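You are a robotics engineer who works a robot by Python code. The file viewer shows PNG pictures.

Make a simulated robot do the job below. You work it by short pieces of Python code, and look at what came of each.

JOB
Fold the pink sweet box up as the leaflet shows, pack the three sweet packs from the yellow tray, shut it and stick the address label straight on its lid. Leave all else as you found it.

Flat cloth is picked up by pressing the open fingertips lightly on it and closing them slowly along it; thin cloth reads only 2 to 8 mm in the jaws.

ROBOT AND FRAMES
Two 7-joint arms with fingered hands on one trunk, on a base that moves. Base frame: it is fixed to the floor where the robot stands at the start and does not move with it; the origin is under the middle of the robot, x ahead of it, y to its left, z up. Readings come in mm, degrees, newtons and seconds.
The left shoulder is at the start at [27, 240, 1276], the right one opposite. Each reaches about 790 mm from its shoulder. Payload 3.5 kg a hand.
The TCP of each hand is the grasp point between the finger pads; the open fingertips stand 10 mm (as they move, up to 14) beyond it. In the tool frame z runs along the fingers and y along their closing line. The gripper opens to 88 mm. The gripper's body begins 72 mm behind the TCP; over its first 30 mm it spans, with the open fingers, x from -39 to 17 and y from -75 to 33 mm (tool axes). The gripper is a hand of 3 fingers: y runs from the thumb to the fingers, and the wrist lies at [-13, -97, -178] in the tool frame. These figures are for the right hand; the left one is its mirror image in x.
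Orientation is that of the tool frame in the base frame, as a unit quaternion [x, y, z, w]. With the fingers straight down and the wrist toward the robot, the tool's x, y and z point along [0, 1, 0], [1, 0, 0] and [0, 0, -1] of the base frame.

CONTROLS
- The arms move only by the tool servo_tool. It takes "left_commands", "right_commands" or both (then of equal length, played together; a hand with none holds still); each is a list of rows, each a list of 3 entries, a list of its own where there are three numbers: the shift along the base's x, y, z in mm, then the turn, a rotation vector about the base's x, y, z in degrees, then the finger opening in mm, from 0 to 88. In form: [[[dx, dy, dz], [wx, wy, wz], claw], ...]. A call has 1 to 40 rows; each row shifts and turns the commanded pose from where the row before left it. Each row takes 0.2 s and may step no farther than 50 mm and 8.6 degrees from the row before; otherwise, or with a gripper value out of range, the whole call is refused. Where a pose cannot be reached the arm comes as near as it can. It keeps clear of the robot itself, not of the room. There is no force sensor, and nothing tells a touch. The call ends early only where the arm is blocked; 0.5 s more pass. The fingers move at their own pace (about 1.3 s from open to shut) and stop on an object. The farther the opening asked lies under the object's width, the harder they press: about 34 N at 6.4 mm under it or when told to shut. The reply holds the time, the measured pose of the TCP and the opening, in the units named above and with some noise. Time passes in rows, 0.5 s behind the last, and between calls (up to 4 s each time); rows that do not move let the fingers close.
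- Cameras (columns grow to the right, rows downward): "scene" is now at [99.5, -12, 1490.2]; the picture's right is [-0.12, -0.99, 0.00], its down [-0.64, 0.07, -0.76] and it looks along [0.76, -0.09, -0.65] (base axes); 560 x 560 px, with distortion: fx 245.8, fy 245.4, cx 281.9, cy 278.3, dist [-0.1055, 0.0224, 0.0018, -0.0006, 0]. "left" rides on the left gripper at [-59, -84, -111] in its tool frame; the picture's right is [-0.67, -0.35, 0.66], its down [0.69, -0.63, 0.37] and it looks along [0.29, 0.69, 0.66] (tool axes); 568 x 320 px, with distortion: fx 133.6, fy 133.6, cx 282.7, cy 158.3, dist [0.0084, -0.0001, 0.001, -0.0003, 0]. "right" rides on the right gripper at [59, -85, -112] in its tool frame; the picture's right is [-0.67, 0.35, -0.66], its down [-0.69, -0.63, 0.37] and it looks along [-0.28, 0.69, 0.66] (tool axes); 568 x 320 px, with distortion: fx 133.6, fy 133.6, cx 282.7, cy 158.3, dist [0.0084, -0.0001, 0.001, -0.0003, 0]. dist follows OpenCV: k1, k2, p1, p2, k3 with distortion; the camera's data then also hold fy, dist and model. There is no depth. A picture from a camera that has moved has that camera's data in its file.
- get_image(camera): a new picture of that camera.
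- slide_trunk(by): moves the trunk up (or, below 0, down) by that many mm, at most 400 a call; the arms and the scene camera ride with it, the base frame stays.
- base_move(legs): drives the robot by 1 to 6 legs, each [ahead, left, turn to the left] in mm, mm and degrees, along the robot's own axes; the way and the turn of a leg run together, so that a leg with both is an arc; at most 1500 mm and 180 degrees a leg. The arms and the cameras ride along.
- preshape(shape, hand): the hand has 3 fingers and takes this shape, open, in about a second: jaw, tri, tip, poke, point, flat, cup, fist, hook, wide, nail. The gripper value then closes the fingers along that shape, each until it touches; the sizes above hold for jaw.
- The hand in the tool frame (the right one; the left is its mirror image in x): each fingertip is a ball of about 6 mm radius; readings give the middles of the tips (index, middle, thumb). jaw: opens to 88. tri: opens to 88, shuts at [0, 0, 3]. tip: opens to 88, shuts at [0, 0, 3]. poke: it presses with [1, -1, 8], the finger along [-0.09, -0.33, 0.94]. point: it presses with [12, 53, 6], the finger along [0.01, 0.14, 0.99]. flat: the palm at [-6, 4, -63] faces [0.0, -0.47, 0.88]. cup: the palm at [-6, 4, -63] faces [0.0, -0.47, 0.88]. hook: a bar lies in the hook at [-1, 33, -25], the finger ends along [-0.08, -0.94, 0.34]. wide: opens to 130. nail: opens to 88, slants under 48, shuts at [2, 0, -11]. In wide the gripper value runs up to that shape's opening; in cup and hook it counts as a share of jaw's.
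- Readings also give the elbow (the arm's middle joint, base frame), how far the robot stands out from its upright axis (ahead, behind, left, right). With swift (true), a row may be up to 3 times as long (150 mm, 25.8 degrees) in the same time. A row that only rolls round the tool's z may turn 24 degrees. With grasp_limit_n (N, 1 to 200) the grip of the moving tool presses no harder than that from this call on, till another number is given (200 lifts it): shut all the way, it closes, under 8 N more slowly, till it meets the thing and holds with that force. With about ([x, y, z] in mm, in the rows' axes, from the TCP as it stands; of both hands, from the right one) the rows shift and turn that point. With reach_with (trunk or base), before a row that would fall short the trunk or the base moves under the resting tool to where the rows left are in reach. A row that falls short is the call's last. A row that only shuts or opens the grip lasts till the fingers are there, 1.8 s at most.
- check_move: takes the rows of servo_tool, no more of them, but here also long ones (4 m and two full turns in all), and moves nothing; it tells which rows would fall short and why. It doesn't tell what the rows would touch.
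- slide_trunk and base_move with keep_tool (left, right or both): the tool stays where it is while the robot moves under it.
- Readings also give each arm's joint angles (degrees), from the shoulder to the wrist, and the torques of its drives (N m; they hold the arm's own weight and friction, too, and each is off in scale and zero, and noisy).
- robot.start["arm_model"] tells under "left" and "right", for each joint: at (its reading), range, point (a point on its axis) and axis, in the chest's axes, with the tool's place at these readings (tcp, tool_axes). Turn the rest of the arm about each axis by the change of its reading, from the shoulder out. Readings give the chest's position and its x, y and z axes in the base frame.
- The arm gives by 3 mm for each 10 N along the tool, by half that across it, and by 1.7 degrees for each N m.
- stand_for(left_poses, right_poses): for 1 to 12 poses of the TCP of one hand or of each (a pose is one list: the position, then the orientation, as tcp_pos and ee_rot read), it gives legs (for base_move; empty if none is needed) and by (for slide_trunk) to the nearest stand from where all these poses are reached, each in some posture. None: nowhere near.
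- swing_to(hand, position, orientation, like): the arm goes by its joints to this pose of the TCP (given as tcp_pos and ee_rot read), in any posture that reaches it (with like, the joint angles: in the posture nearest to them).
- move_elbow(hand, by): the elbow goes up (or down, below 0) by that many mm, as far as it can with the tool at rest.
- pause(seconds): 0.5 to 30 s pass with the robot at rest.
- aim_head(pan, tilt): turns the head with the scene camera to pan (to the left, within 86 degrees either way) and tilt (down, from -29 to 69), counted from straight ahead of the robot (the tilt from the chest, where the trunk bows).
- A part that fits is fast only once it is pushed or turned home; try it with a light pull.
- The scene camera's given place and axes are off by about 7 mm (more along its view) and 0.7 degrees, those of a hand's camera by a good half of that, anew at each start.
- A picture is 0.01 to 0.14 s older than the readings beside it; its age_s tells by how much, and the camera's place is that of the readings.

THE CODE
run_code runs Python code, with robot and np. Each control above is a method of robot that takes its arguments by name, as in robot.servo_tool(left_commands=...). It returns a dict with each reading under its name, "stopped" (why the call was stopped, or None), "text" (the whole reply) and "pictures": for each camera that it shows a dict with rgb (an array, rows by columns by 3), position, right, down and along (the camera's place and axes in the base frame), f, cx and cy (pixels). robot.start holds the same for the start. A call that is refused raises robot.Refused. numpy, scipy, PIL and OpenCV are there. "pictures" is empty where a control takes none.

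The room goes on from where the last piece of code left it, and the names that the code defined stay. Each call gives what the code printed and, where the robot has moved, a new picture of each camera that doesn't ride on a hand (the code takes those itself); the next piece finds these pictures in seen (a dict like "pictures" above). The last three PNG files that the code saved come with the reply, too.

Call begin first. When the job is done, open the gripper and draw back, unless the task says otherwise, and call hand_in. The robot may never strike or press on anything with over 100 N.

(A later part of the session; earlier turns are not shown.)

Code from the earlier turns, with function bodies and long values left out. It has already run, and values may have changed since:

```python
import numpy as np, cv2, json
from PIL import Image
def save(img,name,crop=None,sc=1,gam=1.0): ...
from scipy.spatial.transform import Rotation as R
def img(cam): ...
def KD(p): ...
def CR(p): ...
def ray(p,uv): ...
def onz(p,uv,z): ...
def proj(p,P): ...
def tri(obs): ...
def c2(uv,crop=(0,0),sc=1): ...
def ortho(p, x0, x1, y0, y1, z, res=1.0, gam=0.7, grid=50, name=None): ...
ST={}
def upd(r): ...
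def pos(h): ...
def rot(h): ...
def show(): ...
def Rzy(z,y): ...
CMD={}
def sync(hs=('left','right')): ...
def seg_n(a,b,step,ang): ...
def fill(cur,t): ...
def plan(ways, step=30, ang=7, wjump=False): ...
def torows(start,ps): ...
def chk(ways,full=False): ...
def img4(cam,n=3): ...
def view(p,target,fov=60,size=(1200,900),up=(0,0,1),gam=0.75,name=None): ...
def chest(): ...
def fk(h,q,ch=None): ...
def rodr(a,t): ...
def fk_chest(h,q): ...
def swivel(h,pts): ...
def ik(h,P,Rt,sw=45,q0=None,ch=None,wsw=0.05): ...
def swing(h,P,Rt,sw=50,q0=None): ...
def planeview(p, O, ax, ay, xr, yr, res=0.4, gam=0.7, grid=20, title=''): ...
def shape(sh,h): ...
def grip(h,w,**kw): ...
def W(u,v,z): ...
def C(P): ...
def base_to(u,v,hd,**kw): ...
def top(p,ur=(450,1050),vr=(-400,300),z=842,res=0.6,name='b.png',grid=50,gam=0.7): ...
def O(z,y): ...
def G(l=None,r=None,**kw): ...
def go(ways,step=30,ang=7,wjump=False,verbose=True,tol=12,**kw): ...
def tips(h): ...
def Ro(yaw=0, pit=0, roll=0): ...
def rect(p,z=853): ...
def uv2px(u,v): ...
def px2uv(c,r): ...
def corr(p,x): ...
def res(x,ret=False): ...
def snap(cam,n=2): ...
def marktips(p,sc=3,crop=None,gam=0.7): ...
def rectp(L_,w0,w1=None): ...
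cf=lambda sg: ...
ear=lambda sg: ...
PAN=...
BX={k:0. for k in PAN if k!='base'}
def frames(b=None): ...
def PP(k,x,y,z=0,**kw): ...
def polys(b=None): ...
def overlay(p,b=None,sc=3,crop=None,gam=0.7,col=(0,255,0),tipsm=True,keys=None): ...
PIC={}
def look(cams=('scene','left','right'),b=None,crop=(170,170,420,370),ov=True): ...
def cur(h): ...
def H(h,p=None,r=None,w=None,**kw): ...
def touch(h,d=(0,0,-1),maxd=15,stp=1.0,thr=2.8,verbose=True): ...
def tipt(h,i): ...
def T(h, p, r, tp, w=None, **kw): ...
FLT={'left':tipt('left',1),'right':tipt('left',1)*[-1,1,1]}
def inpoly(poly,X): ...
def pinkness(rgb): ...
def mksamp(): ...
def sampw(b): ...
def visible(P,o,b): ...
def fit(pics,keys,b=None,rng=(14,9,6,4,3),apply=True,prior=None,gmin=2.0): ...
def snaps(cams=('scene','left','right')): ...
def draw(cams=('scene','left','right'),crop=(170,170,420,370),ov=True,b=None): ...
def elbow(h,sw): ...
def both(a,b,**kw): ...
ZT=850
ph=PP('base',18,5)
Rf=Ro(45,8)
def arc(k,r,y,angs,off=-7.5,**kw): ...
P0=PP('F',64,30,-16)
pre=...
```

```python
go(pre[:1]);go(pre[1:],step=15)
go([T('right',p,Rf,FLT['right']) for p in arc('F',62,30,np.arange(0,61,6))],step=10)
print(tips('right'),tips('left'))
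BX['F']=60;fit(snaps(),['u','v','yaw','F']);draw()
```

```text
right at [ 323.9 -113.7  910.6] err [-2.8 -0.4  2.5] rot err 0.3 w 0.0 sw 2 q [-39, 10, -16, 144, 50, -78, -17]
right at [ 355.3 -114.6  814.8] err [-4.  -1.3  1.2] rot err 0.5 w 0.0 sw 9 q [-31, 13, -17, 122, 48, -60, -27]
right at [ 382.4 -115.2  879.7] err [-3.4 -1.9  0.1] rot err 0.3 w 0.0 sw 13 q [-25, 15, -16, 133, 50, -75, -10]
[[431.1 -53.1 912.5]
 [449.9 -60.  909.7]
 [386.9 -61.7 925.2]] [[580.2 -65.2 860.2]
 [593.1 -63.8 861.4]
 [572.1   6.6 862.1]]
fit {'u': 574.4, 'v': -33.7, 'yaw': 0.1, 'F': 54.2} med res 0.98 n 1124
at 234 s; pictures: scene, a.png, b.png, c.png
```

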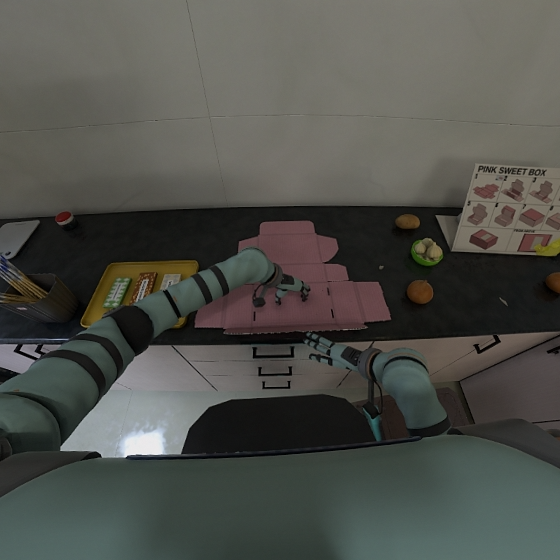

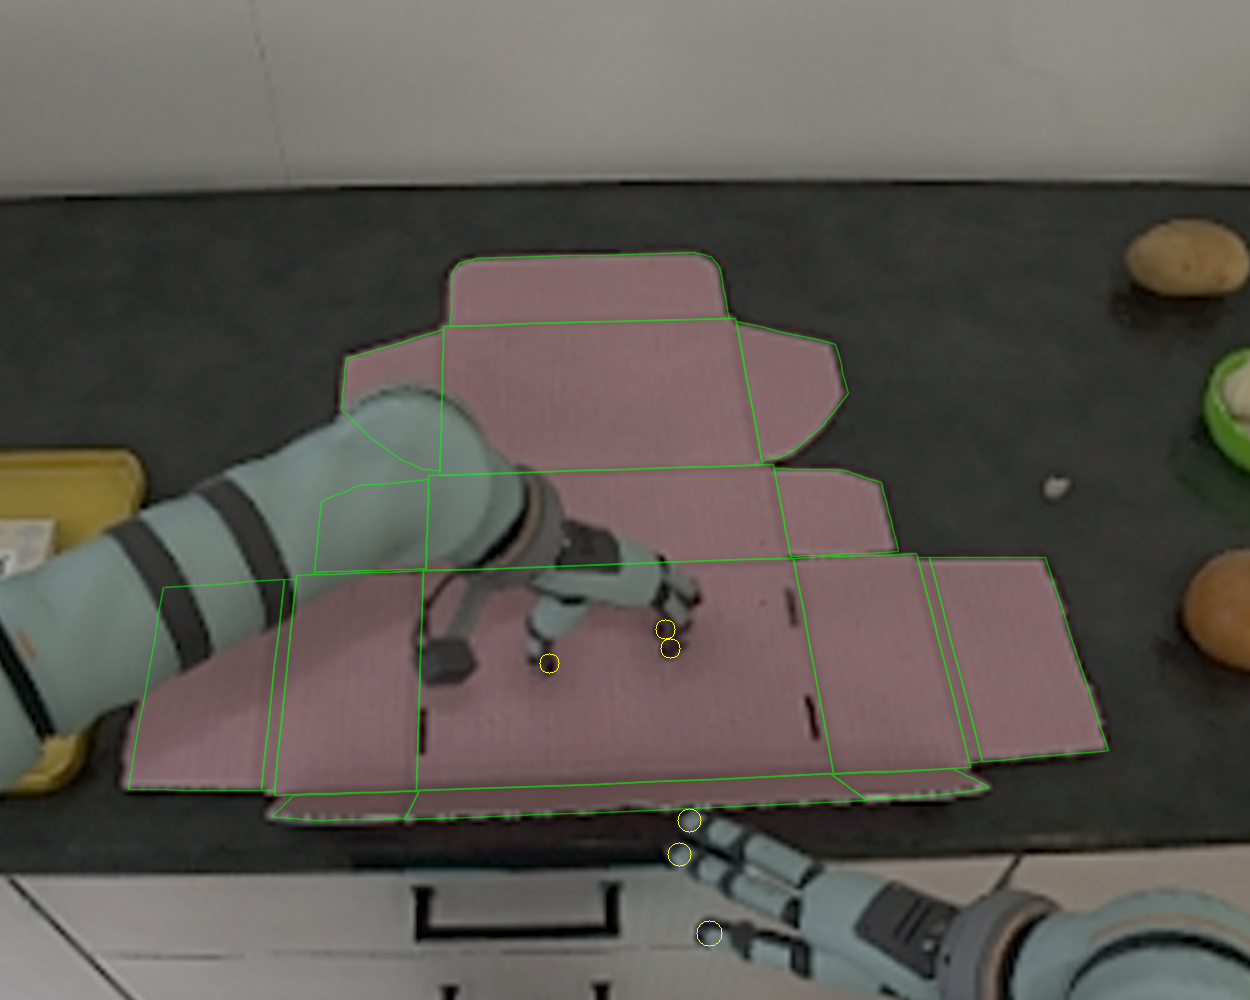

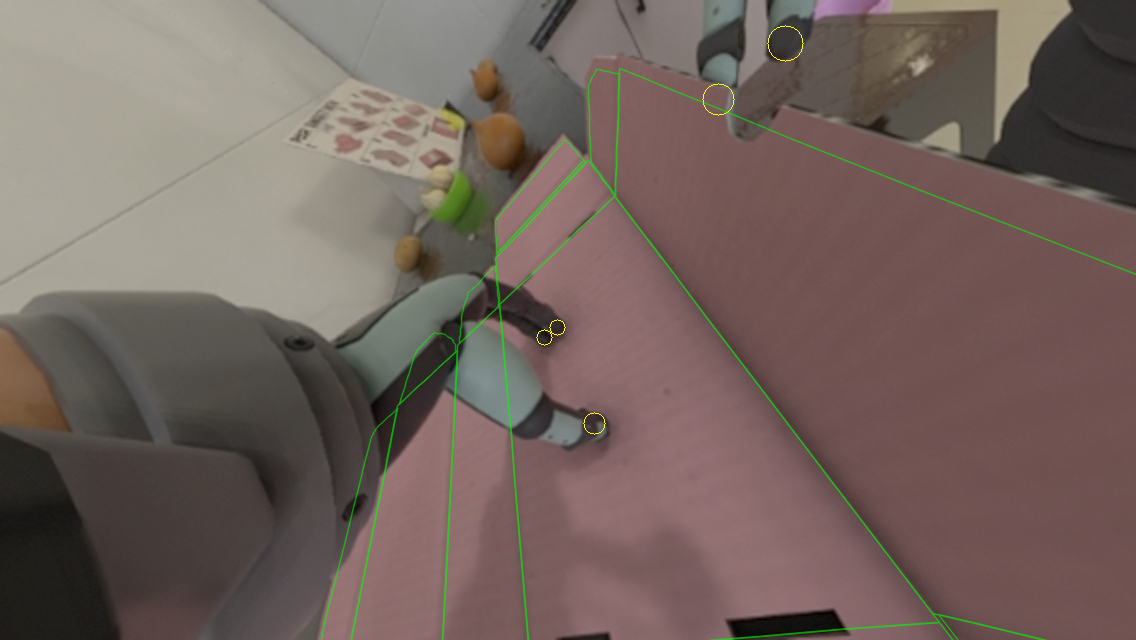

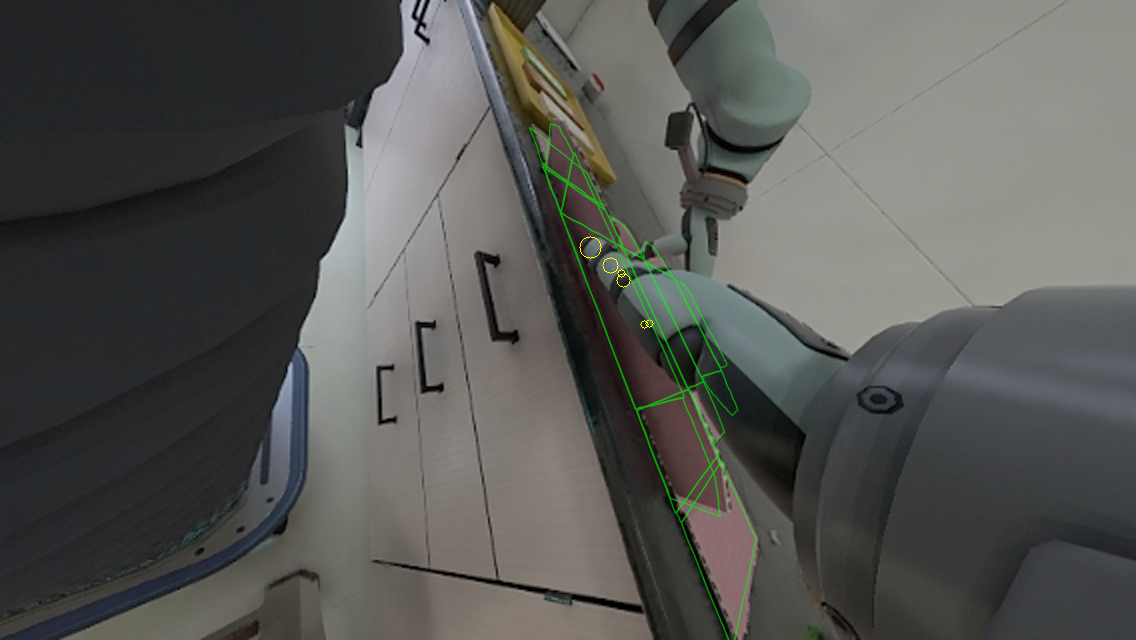

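```python
fit(list(PIC.values()),['u','v','yaw','F','z','pitch'],apply=False)
go(H('left',cur('left')+[0,0,-3]));print(ST['left_joint torques'],tips('left'))
fit(snaps(),['u','v','yaw','F','z','pitch'],apply=False)
go([T('right',p,Rf,FLT['right']) for p in arc('F',66,30,[45,35,25,15],off=-12)],step=10)
b=dict(BX)
for a0 in(25,40):
    b['F']=a0;fit(snaps(),['u','v','yaw','F'],b=b)
draw(ov=True)
```

```text
fit {'u': 573.6, 'v': -31.2, 'yaw': -0.1, 'F': 51.4, 'z': 857.3, 'pitch': 0.9} med res 0.65 n 1137
left at [577.2 -27.9 862.5] err [-2.6 -0.6  6.5] rot err 0.4 w 61.3 sw 57 q [49, 16, -58, 69, 85, -60, -19]
[7.18, 2.5, 1.44, 0.4, -0.4, -0.6, -0.08] [[578.6 -63.5 858.4]
 [591.5 -62.1 859.6]
 [571.4   8.5 858.6]]
fit {'u': 574.5, 'v': -32.1, 'yaw': -0.1, 'F': 53.3, 'z': 854.7, 'pitch': 0.1} med res 0.58 n 1162
right at [ 367.1 -114.9  835.8] err [-2.1  0.1  0.7] rot err 0.3 w 0.0 sw 14 q [-28, 16, -18, 126, 48, -63, -19]
fit {'u': 574.5, 'v': -33.2, 'yaw': 0.1, 'F': 28.8} med res 0.63 n 1131
fit {'u': 574.4, 'v': -33.1, 'yaw': 0.1, 'F': 28.9} med res 0.65 n 1122
at 237 s; pictures: scene, a.png, b.png, c.png
```

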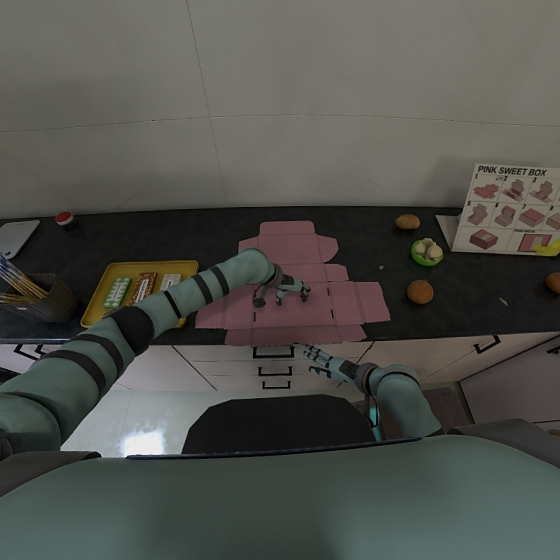

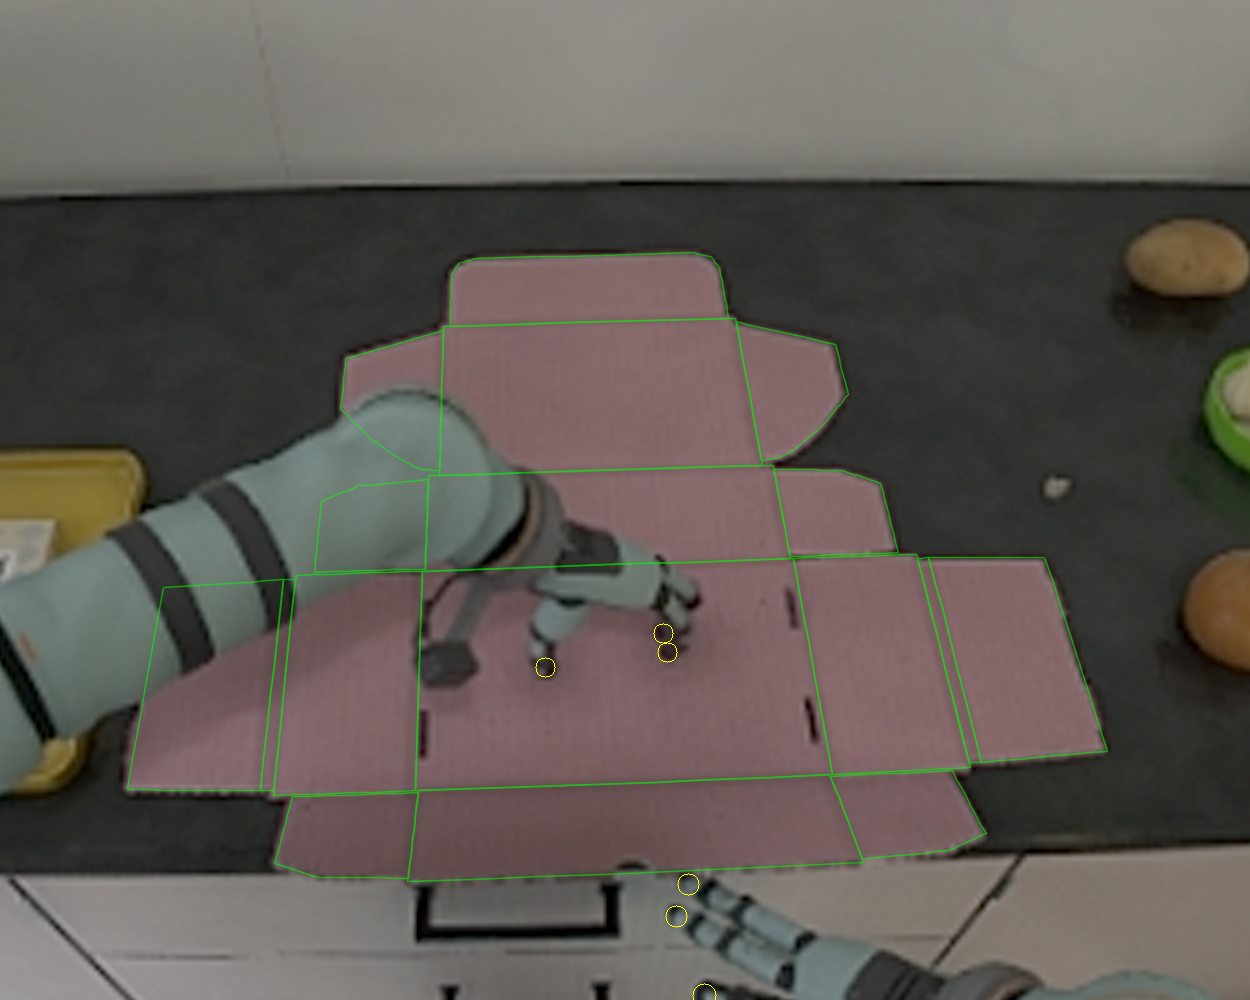

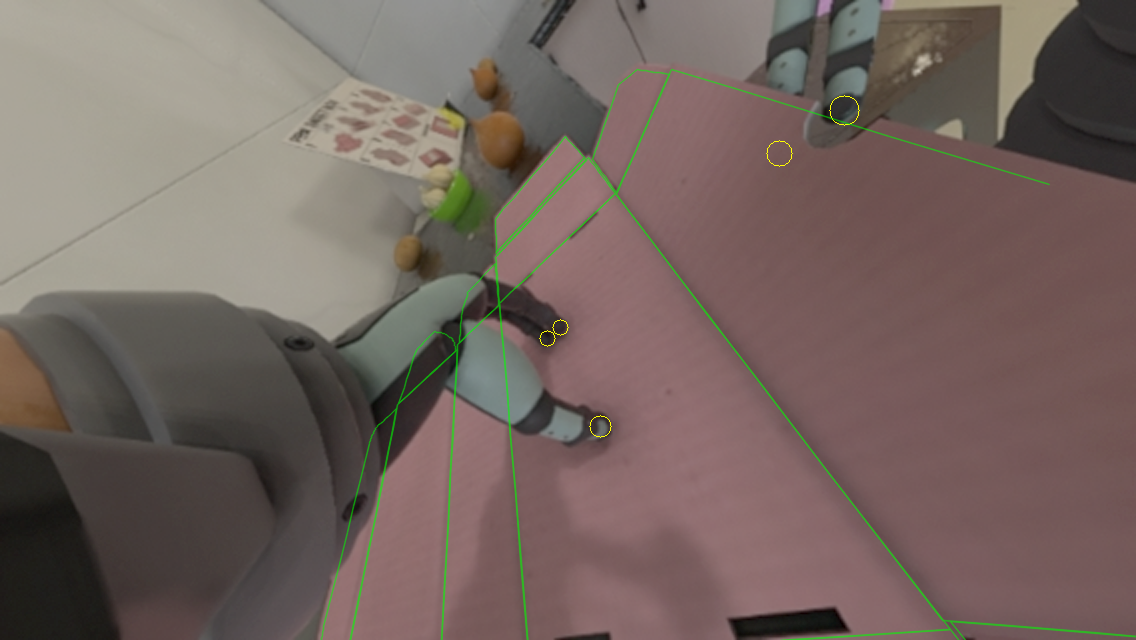

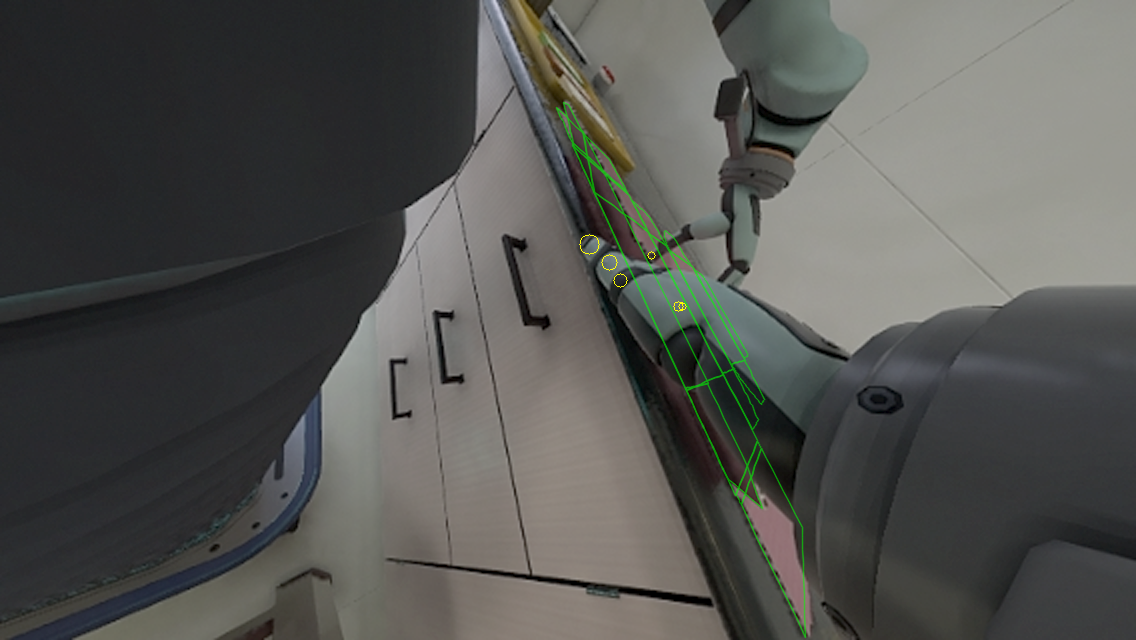

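```python
BX['z']=853.5
def tipsfor(sh,w):
    if sh=='jaw': a=w/2+6;return np.array([[5,a,2.7],[-9,a,2.8],[0,-a,2.]])
    return np.array({'flat':[[8.5,78,-17.5],[-8.7,84,-12],[42,42,-39]],'poke':[[1.9,-.3,2],[-7.5,-3.7,-39.4],[6.6,-2.3,-34]],'point':[[12,52.8,0],[-8.5,-6.3,-47.9],[15,26,-23]]}[sh],float)
def tipq(h,sh,w,i):
    t=tipsfor(sh,w);t=t[i] if np.isscalar(i) else t[list(i)].mean(0)
    return t*([-1,1,1] if h=='left' else [1,1,1])
def spheres(h,sh,w):
    S=[((-13,-97,-178),47,'wrist'),((-13,-53,-117),33,'flange'),((-13,-72,-143),38,'flange'),((62,-92,-120),22,'cam'),((35,-75,-112),10,'cam')]
    for x in(8,-12):
        for t in np.linspace(0,1,5): S.append(((x,22-60*t,-67-28*t),12,'palm'))
    tp=tipsfor(sh,w)
    for i,m in enumerate([(10,25,-65),(-10,27,-63)]):
        m=np.array(m,float);d=tp[i]-m;Ld=np.linalg.norm(d);n=np.array([0,d[2],-d[1]])/Ld;bl=np.sqrt(max((73 if i==0 else 78)**2-Ld**2,0)*3/16)
        if sh in('poke','point') and i==1:
            pts=[(-9,28,-45),(-9,28,-25),(-8,15,-24),(-8,3,-25),tuple(tp[1])] if sh=='poke' else [(-9,22,-45),(-9,17,-27),(-8,3,-28),tuple(tp[1])]
            S+=[(p,7,'mid') for p in pts];continue
        for t in np.linspace(0,1,8): S.append((tuple(m+d*t+n*bl*4*t*(1-t)),6 if t>.8 else 7.5,('idx','mid')[i]+('tip' if t>.8 else '')))
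    if sh=='flat': pts=[np.array([18,-25,-82])+(tp[2]-[18,-25,-82])*t for t in np.linspace(0,1,8)]
    else:
        mp={'poke':(8,-34,-43),'point':(10,-14,-42)}.get(sh,(5,-20-min(w,30)*0.4,-43));mp=np.array(mp,float)
        ip={'poke':(7,-19,-19),'point':(13,8,-22)}.get(sh,(mp*0.4+tp[2]*0.6+[0,-3,0]));ip=np.array(ip,float)
        pts=[np.array([10,-24,-80.]),(mp+[10,-24,-80])/2,mp*.8+np.array([10,-24,-80])*.2,mp,(mp+ip)/2,ip,(ip+tp[2])/2,tp[2]]
    for j,p in enumerate(pts): S.append((tuple(p),[12,13,12,9,7.5,7,6,6][j],'thumbtip' if j>5 else 'thumb'))
    P=np.array([s_[0] for s_ in S],float)
    if h=='left': P[:,0]*=-1
    return P,np.array([s_[1] for s_ in S],float),[s_[2] for s_ in S]
def body(h,p,r,sh,w,sw=None,q0=None):
    P,rad,nm=spheres(h,sh,w);P=C(np.array(p)+r.apply(P))
    if sw is not None:
        o=ik(h,np.array(p),r,sw,q0=q0 if q0 is not None else ST[h+'_joint angles']);pts=C(fk(h,o[2])[2])
        F=np.linspace(pts[5],pts[3],8)[1:];P=np.vstack([P,F]);rad=np.r_[rad,[42]*7];nm=nm+['forearm']*7
    return P,rad,nm
def dpoly(X,poly):
    Pq=np.array(poly,float);Q=np.roll(Pq,-1,0);e=Q-Pq
    t=np.clip(((X[:,None,:2]-Pq)*e).sum(-1)/((e*e).sum(-1)+1e-9),0,1);d=np.linalg.norm(X[:,None,:2]-Pq-t[...,None]*e,axis=-1).min(1)
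    d[inpoly(poly,X[:,:2])]=0;return np.hypot(d,np.maximum(np.abs(X[:,2]+1.5)-1.5,0))
def clear(bd,b=None,lim=8,tag=''):
    P,rad,nm=bd;F=frames(b);out={}
    for k in PAN:
        d=dpoly((P-F[k][1])@F[k][0],PAN[k][3])-rad
        for i in np.where(d<lim)[0]: out[(nm[i],k)]=min(out.get((nm[i],k),99),d[i])
    d=P[:,2]-rad-ZT
    for i in np.where((d<lim)&(P[:,0]+rad>455))[0]: out[(nm[i],'table')]=min(out.get((nm[i],'table'),99),d[i])
    print(tag,' '.join('%s-%s:%.0f'%(a,b_,v) for (a,b_),v in sorted(out.items(),key=lambda t:t[1])[:8]))
def hh(b1,b2):
    d=np.linalg.norm(b1[0][:,None]-b2[0][None],axis=-1)-b1[1][:,None]-b2[1][None];i,j=np.unravel_index(d.argmin(),d.shape);return '%s-%s %.0f'%(b1[2][i],b2[2][j],d[i,j])
def tilted(t,F=None):
    b=dict(BX);hb=PP('base',75,0);b['pitch']=t;b['B']=t
    if F is not None: b['F']=F
    M=R.from_euler('ZY',[b['yaw'],t],degrees=True);c=hb-M.apply([75,0,0]);b['u'],b['v'],b['z']=c;return b
pb=PP('B',42,10,9.5);Rb=Ro(-85,0)
for t in(0,25,45):
    b=tilted(t,36);bl=body('left',W(*pb),Rb,'jaw',60,sw=65);clear(bl,b,30,'L%d'%t)
    pt=PP('F',62,0,-9,**b);w=T('right',pt,Rf,FLT['right'])['right'];br=body('right',w[0],w[1],'flat',0,sw=20);clear(br,b,15,'R%d'%t);print(pt,hh(bl,br))
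chk(H('left',pb,Rb))
```

```text
L0 midtip-B:1 idxtip-B:1 thumbtip-B:2 midtip-table:4 idxtip-table:4 thumbtip-table:5 midtip-lid:18 thumb-B:18
Traceback (most recent call last):
  File "code44", line 56, in <module>
    pt=PP('F',62,0,-9,**b);w=T('right',pt,Rf,FLT['right'])['right'];br=body('right',w[0],w[1],'flat',0,sw=20);clear(br,b,15,'R%d'%t);print(pt,hh(bl,br))
TypeError: PP() got multiple values for argument 'z'
at 237 s; pictures: none, as the robot has not moved
```

```python
def PP(k,x,y,z=0,/,**kw):
    M,t=frames({**BX,**kw})[k];return t+M@np.array([x,y,z],float)
for t in(0,25,45):
    b=tilted(t,36);bl=body('left',W(*pb),Rb,'jaw',60,sw=65);clear(bl,b,30,'L%d'%t)
    pt=PP('F',62,0,-9,**b);w=T('right',pt,Rf,FLT['right'])['right'];br=body('right',w[0],w[1],'flat',0,sw=20);clear(br,b,15,'R%d'%t);print(pt,hh(bl,br))
chk(H('left',pb,Rb))
```

```text
L0 midtip-B:1 idxtip-B:1 thumbtip-B:2 midtip-table:4 idxtip-table:4 thumbtip-table:5 midtip-lid:18 thumb-B:18
R0 midtip-F:-6 mid-F:-3 idxtip-F:5 idx-F:13
[444.  -33.2 882.7] cam-midtip 196
L25 midtip-B:1 idxtip-B:1 thumbtip-B:1 midtip-table:4 idxtip-table:4 thumbtip-table:5 midtip-lid:18 thumb-B:18
R25 midtip-F:-1 mid-F:1 idxtip-F:11
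[475.6 -33.2 966.8] cam-midtip 147
L45 midtip-B:1 idxtip-B:1 thumbtip-B:1 midtip-table:4 idxtip-table:4 thumbtip-table:5 midtip-lid:18 thumb-B:18
R45 midtip-F:-1 mid-F:7
[ 524.8  -33.1 1019.4] cam-midtip 113
left hand would fall short: row 1 (row 1: the arm is stretched; short by 27.0 mm and 1.0 degrees; the last pose is in reach with the trunk moved by -150.0 mm; with reach_with the robot looks for a place from which the rows are in reach)
left fingertips at the last pose, as now bent (base frame): [[671.0, -161.0, 860.0], [685.0, -162.0, 861.0], [680.0, -89.0, 861.0]]
at 237 s; pictures: scene
```

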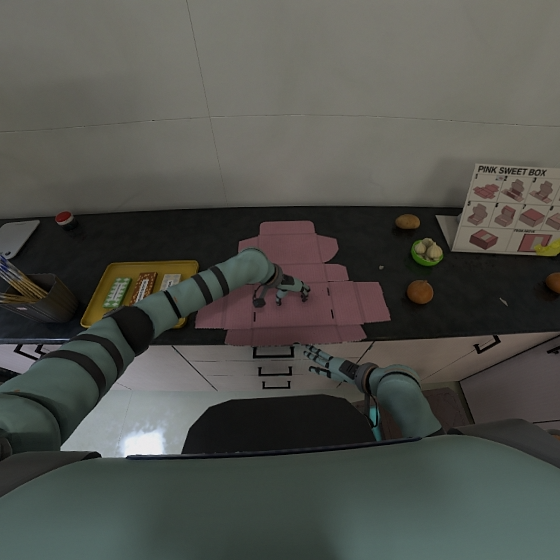

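```python
for yb,yw in((60,-75),(70,-65)):
    pb=PP('B',44,yb,9.5);Rb=Ro(yw,0);chk(H('left',pb-[0,0,6],Rb))
    for t in(0,45):
        b=tilted(t,36);bl=body('left',W(*pb),Rb,'jaw',40,sw=65);clear(bl,b,30,'L%d'%t)
```

```text
every row is in reach
left fingertips at the last pose, as now bent (base frame): [[687.0, -113.0, 854.0], [700.0, -111.0, 855.0], [683.0, -40.0, 855.0]]
L0 midtip-B:1 idxtip-B:1 thumbtip-B:2 midtip-table:4 idxtip-table:4 thumbtip-table:5 midtip-lid:13 mid-B:18
L45 midtip-B:1 idxtip-B:1 thumbtip-B:1 midtip-table:4 idxtip-table:4 thumbtip-table:5 midtip-lid:13 mid-B:18
every row is in reach
left fingertips at the last pose, as now bent (base frame): [[694.0, -102.0, 854.0], [708.0, -98.0, 855.0], [678.0, -31.0, 855.0]]
L0 midtip-B:1 idxtip-B:1 thumbtip-B:2 midtip-table:4 idxtip-table:4 thumbtip-table:5 midtip-lid:10 thumbtip-BL:17
L45 midtip-B:1 idxtip-B:1 thumbtip-B:1 midtip-table:4 idxtip-table:4 thumbtip-table:5 midtip-lid:10 thumbtip-BL:17
at 237 s; pictures: scene
```

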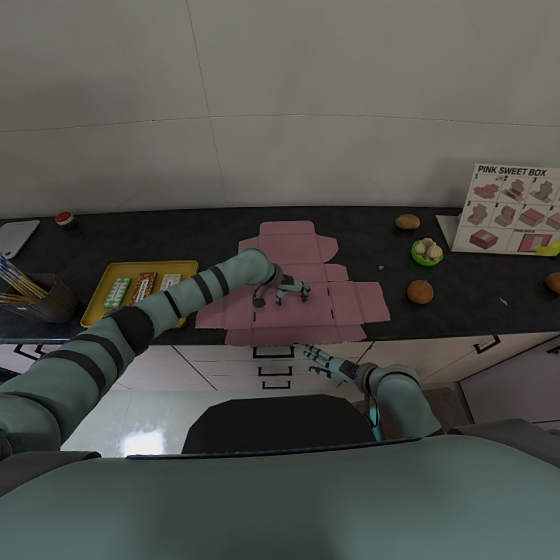

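```python
pb=PP('B',38,60,9.5);Rb=Ro(-75,0)
go([H('left',cur('left')+[0,0,30]),H('left',pb+[0,0,25],Rb,40),H('left',pb+[0,0,2],Rb,40)])
touch('left',thr=6,maxd=12,stp=1.5)
go(T('right',PP('F',58,25,-14,F=26),Rf,FLT['right']),step=10)
B0=dict(BX)
def tilt_path(ts): return [T('right',PP('F',58,25,-9,**tilted(t,36)),Rf,FLT['right']) for t in ts]
go(tilt_path(np.arange(0,26,3)),step=12)
b=fit(snaps(),['u','v','z','yaw','pitch','F','B'],b=tilted(24,36),apply=False);draw(b=b,crop=(150,150,430,374))
```

```text
left at [685.6  27.4 865.9] err [-1.8  0.4  0.9] rot err 0.5 w 40.1 sw 53 q [60, 7, -46, 30, 100, -63, -47]
left touch [(1.4, 862.1, 15.6), (2.4, 861.6, 15.4), (2.1, 859.2, 13.9), (4.1, 859.0, 12.2), (5.6, 859.8, 10.4), (5.8, 859.2, 8.9), (7.9, 858.8, 7.0)] 
 tips [[687.1, -1.9, 859.2], [700.5, 2.9, 859.9], [678.3, 51.1, 858.8]] cmd [687.4  27.  854.5]
right at [ 376.1 -108.9  843.7] err [-1.7  0.4 -0.8] rot err 0.2 w 0.0 sw 11 q [-27, 15, -18, 127, 47, -66, -16]
right at [ 411.4 -110.4  938.4] err [-0.8 -1.1  0. ] rot err 0.3 w 0.0 sw 13 q [-16, 14, -15, 139, 56, -92, 5]
fit {'u': 578.9, 'v': -32.4, 'z': 885.0, 'yaw': 0.1, 'pitch': 24.0, 'F': 38.4, 'B': 23.9} med res 0.46 n 1063
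at 247 s; pictures: scene, a.png, b.png, c.png
```

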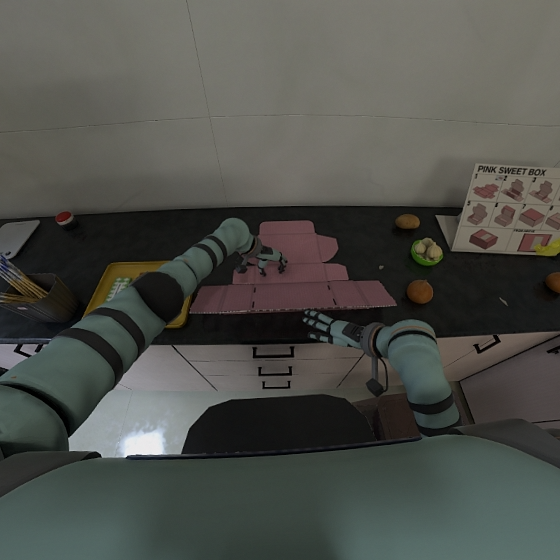

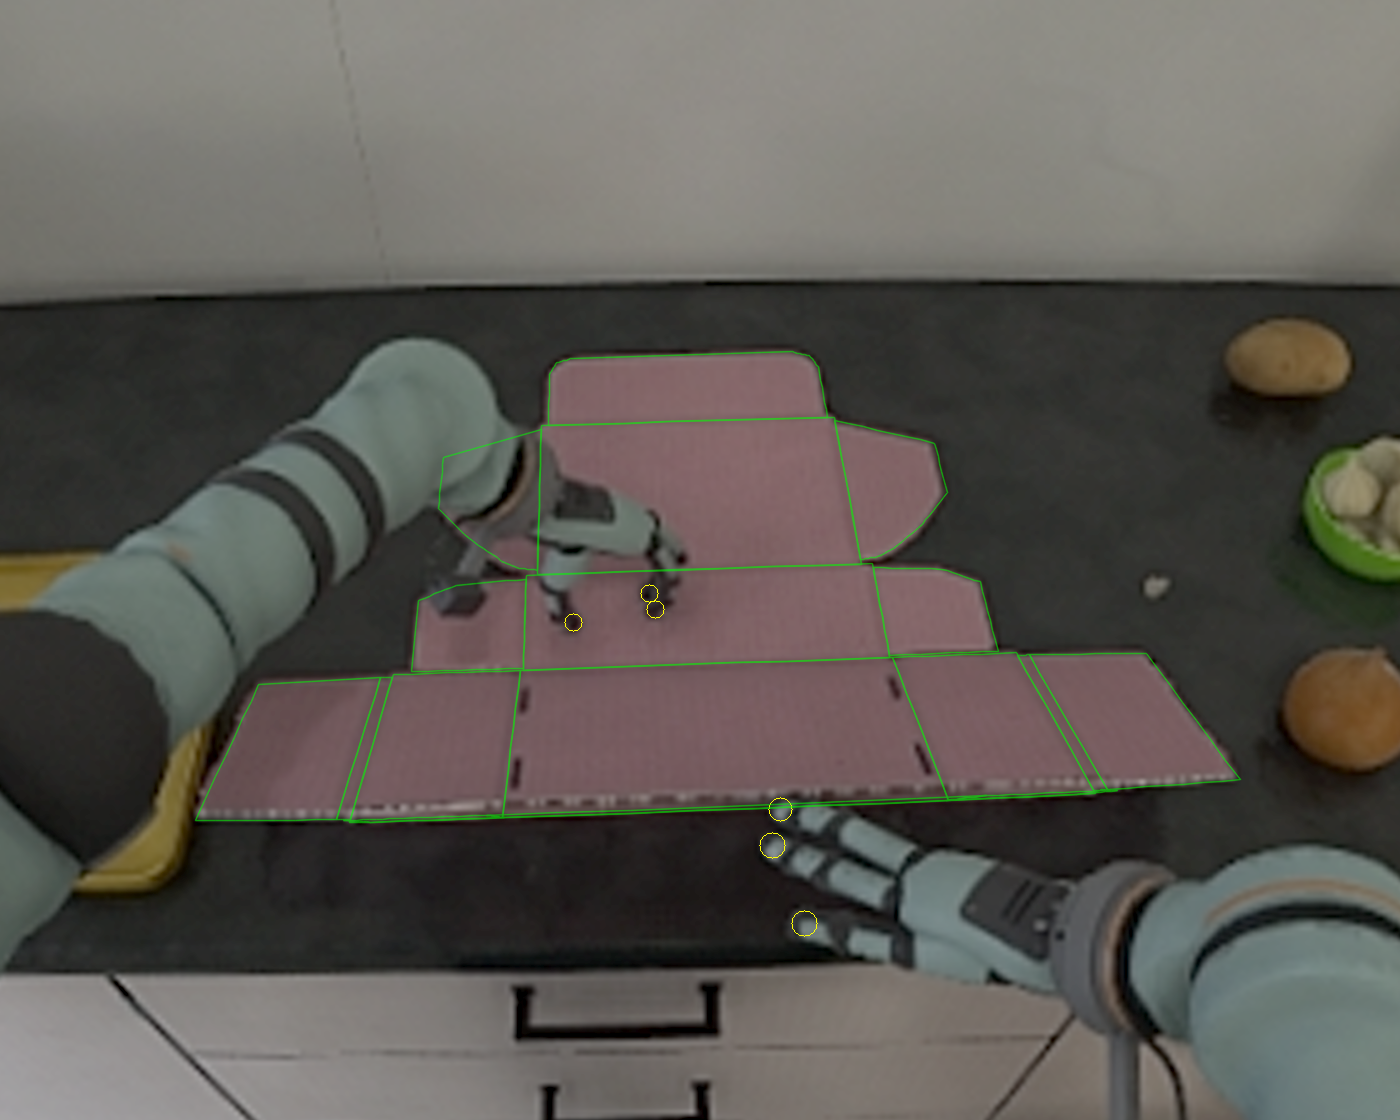

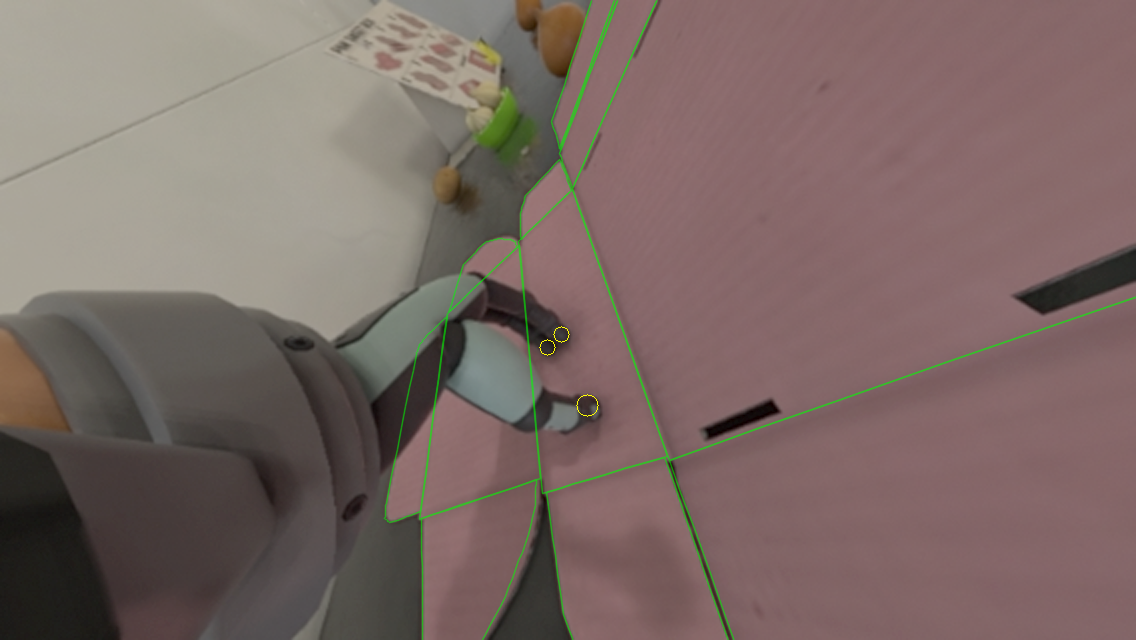

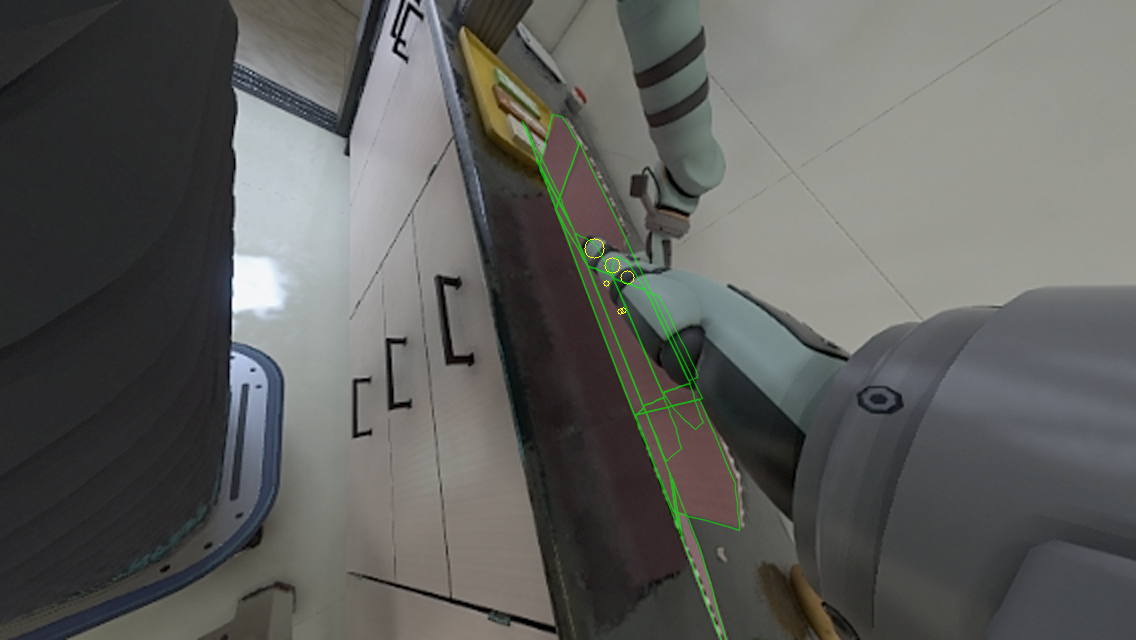

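```python
def cbody(h,sh=None,w=None):
    P,rad,nm=spheres(h,sh or ST[h+'_shape'],CMD[h][2] if w is None else w);P=C(pos(h)+rot(h).apply(P))
    pts=C(fk(h,ST[h+'_joint angles'])[2]);F=np.linspace(pts[5],pts[3],8)[1:]
    return np.vstack([P,F]),np.r_[rad,[42]*7],nm+['forearm']*7
clear(cbody('left'),tilted(50,38),40)
go(tilt_path(np.arange(27,51,3)),step=12)
b=fit(snaps(),['u','v','z','yaw','pitch','F','B'],b=tilted(48,38),apply=False);draw(('scene',),b=b,crop=(150,150,430,374))
go(tilt_path(np.arange(48,5,-4)),step=15)
b=fit(snaps(),['u','v','z','yaw','pitch','F','B'],b=tilted(18,32),apply=False)
Image.fromarray(overlay(PIC['scene'],b,5,(150,150,430,374))).save('b.png')
```

```text
midtip-B:0 idxtip-B:0 thumbtip-B:1 midtip-table:4 idxtip-table:4 thumbtip-table:4 forearm-FL:16 mid-B:17
right at [ 468.1 -109.6 1000.3] err [-2.6 -0.4  0.5] rot err 0.3 w 0.0 sw 17 q [3, 16, -10, 137, 69, -108, 22]
fit {'u': 596.8, 'v': -33.7, 'z': 905.1, 'yaw': 0.5, 'pitch': 46.4, 'F': 43.6, 'B': 47.1} med res 0.64 n 1024
right at [ 388.1 -110.8  886.9] err [-1.4 -1.6  0.6] rot err 0.4 w 0.0 sw 11 q [-24, 14, -17, 133, 50, -77, -8]
fit {'u': 576.0, 'v': -32.5, 'z': 876.4, 'yaw': 0.2, 'pitch': 17.4, 'F': 29.0, 'B': 17.5} med res 0.57 n 1042
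at 252 s; pictures: scene, a.png, b.png
```

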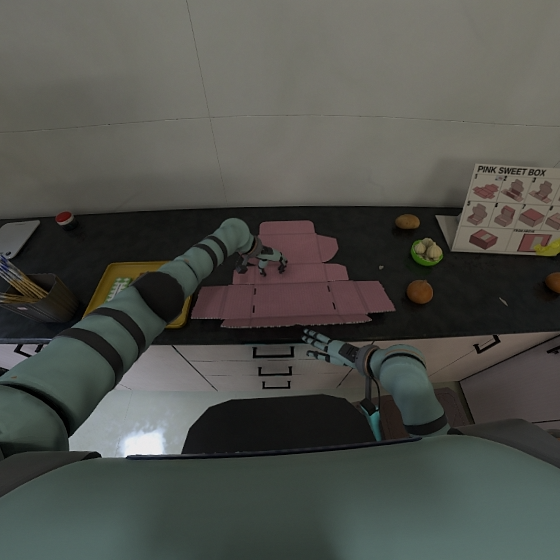

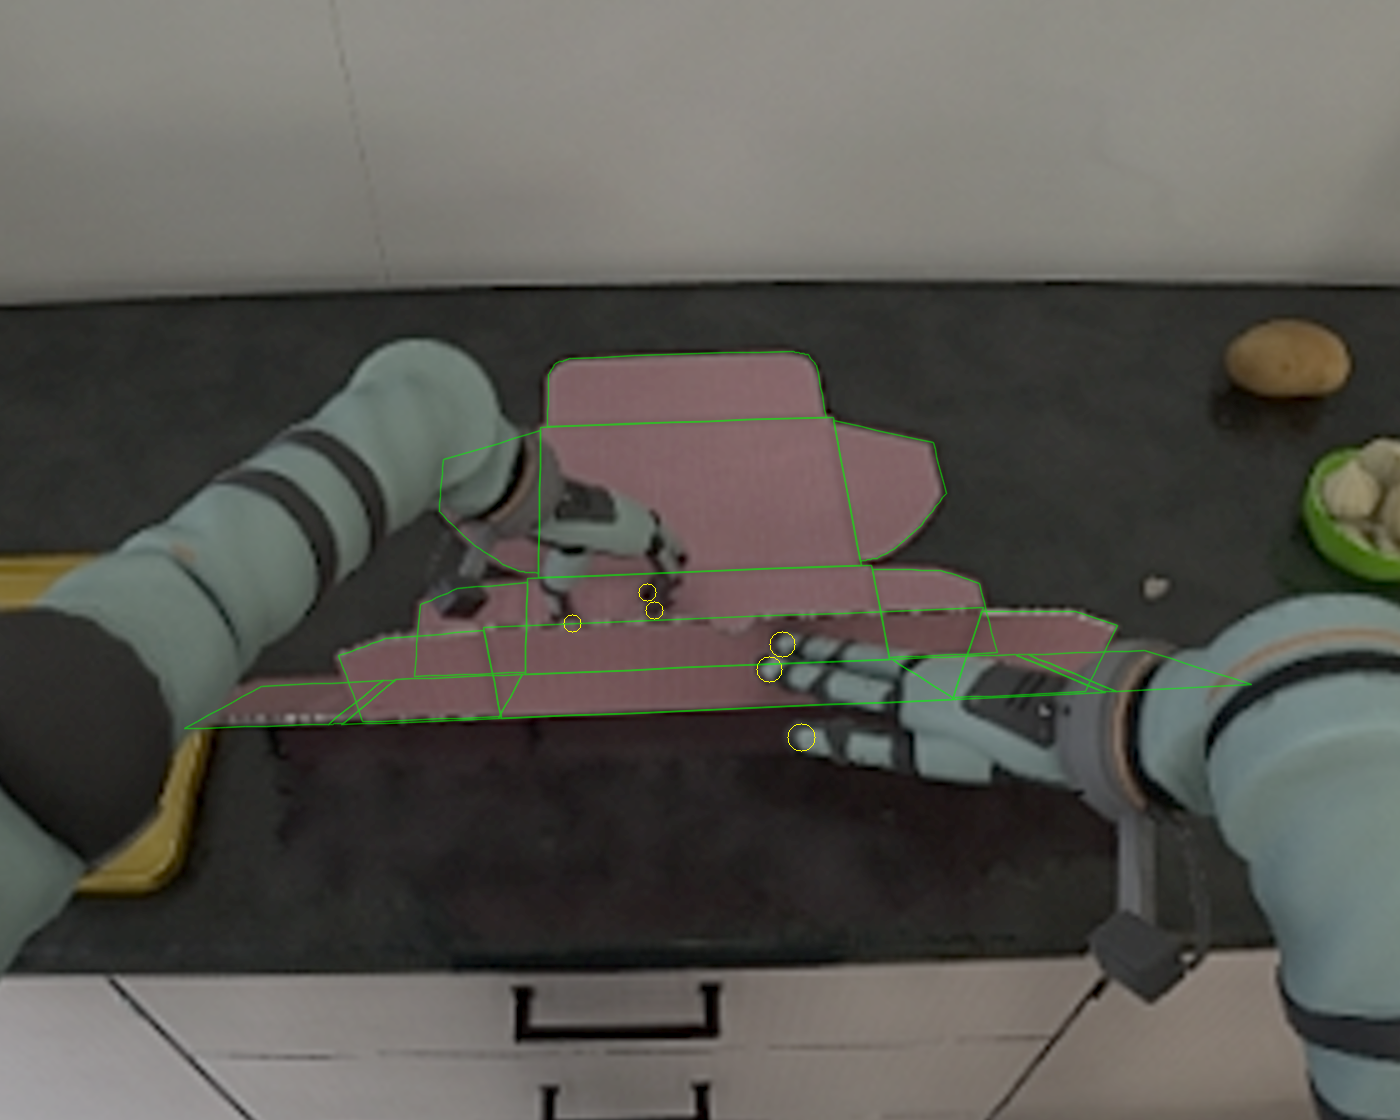

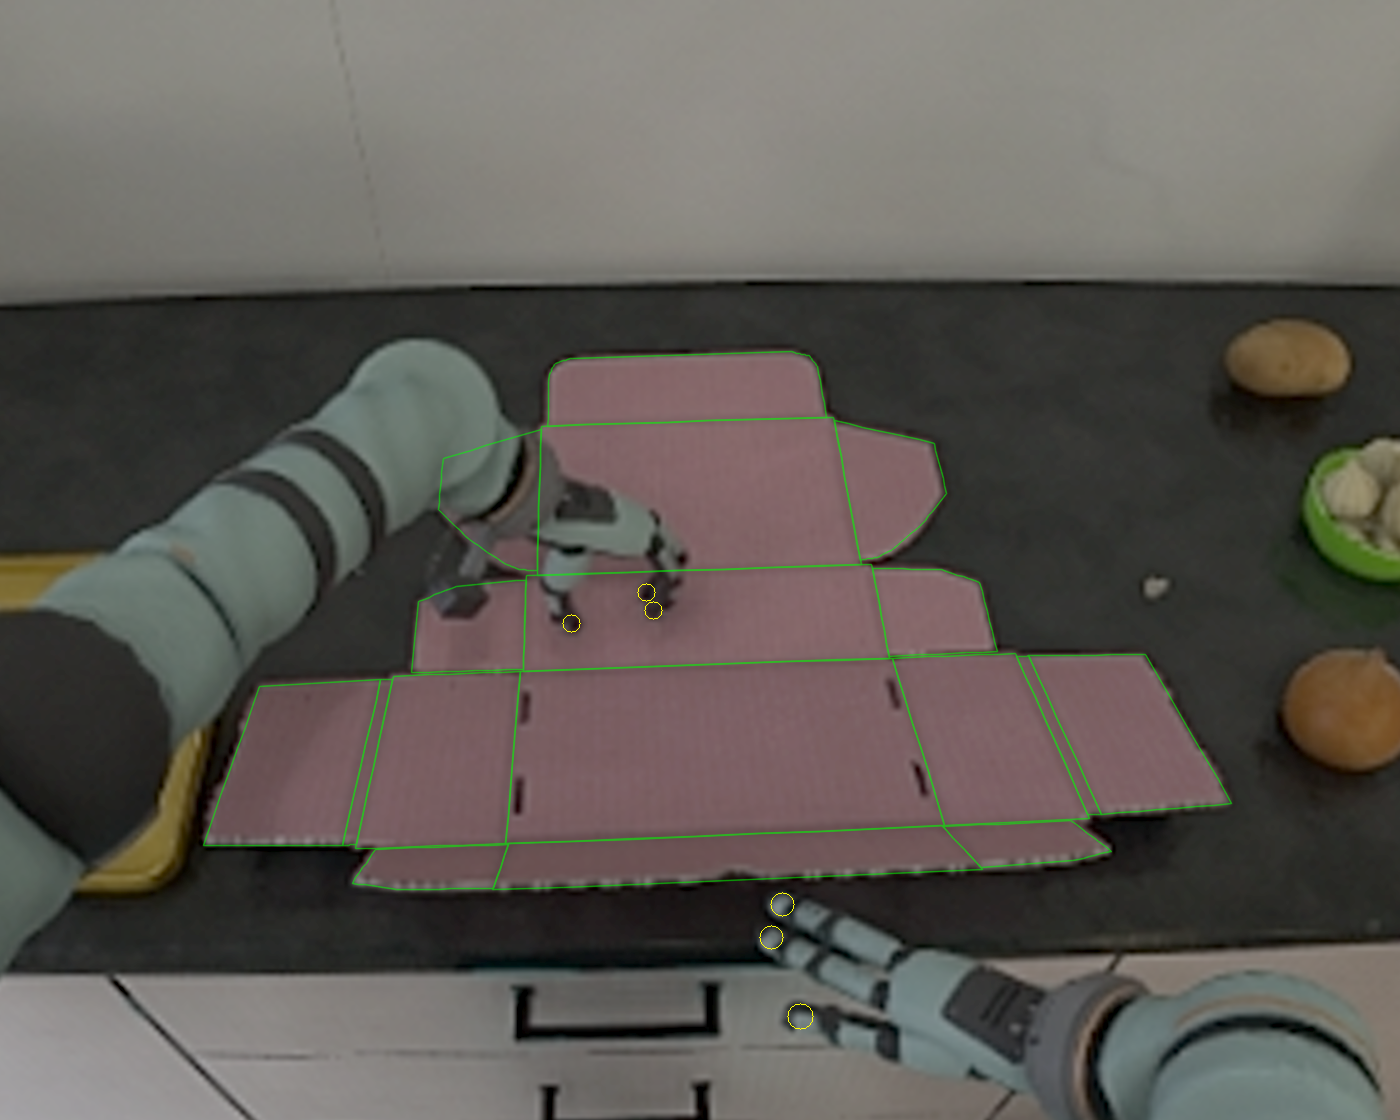

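```python
go([H('right',cur('right')+[-20,-80,0]),H('right',[420,-330,980],Ro(60,8))])
go(H('left',cur('left')+[0,0,30]),step=5)
go(H('left',cur('left')+[-60,80,110]))
BX.update(pitch=0,B=18,F=29,z=853.5,u=573)
fit(snaps(),['u','v','z','yaw','pitch','F','B','lid'],apply=False);fit(list(PIC.values()),['u','v','yaw','F','B','lid']);draw(crop=(150,150,430,374))
```

```text
right at [ 418.  -332.4  979.9] err [-2.  -2.4 -0.1] rot err 0.4 w 0.0 sw 68 q [-22, 56, 16, 121, 116, -80, -30]
left at [685.6  26.4 884.7] err [-1.8 -0.6  0.2] rot err 0.2 w 40.2 sw 54 q [60, 10, -46, 38, 99, -65, -40]
left at [624.9 108.4 994.6] err [-2.4  1.3  0.1] rot err 0.1 w 40.2 sw 66 q [54, 39, -48, 86, 103, -75, -12]
fit {'u': 578.6, 'v': -33.5, 'z': 875.8, 'yaw': 0.1, 'pitch': 17.1, 'F': -2.3, 'B': 16.9, 'lid': 22.9} med res 0.59 n 1429
fit {'u': 575.2, 'v': -31.8, 'yaw': 0.3, 'F': 49.0, 'B': -0.1, 'lid': 22.9} med res 0.72 n 1197
at 257 s; pictures: scene, a.png, b.png, c.png
```

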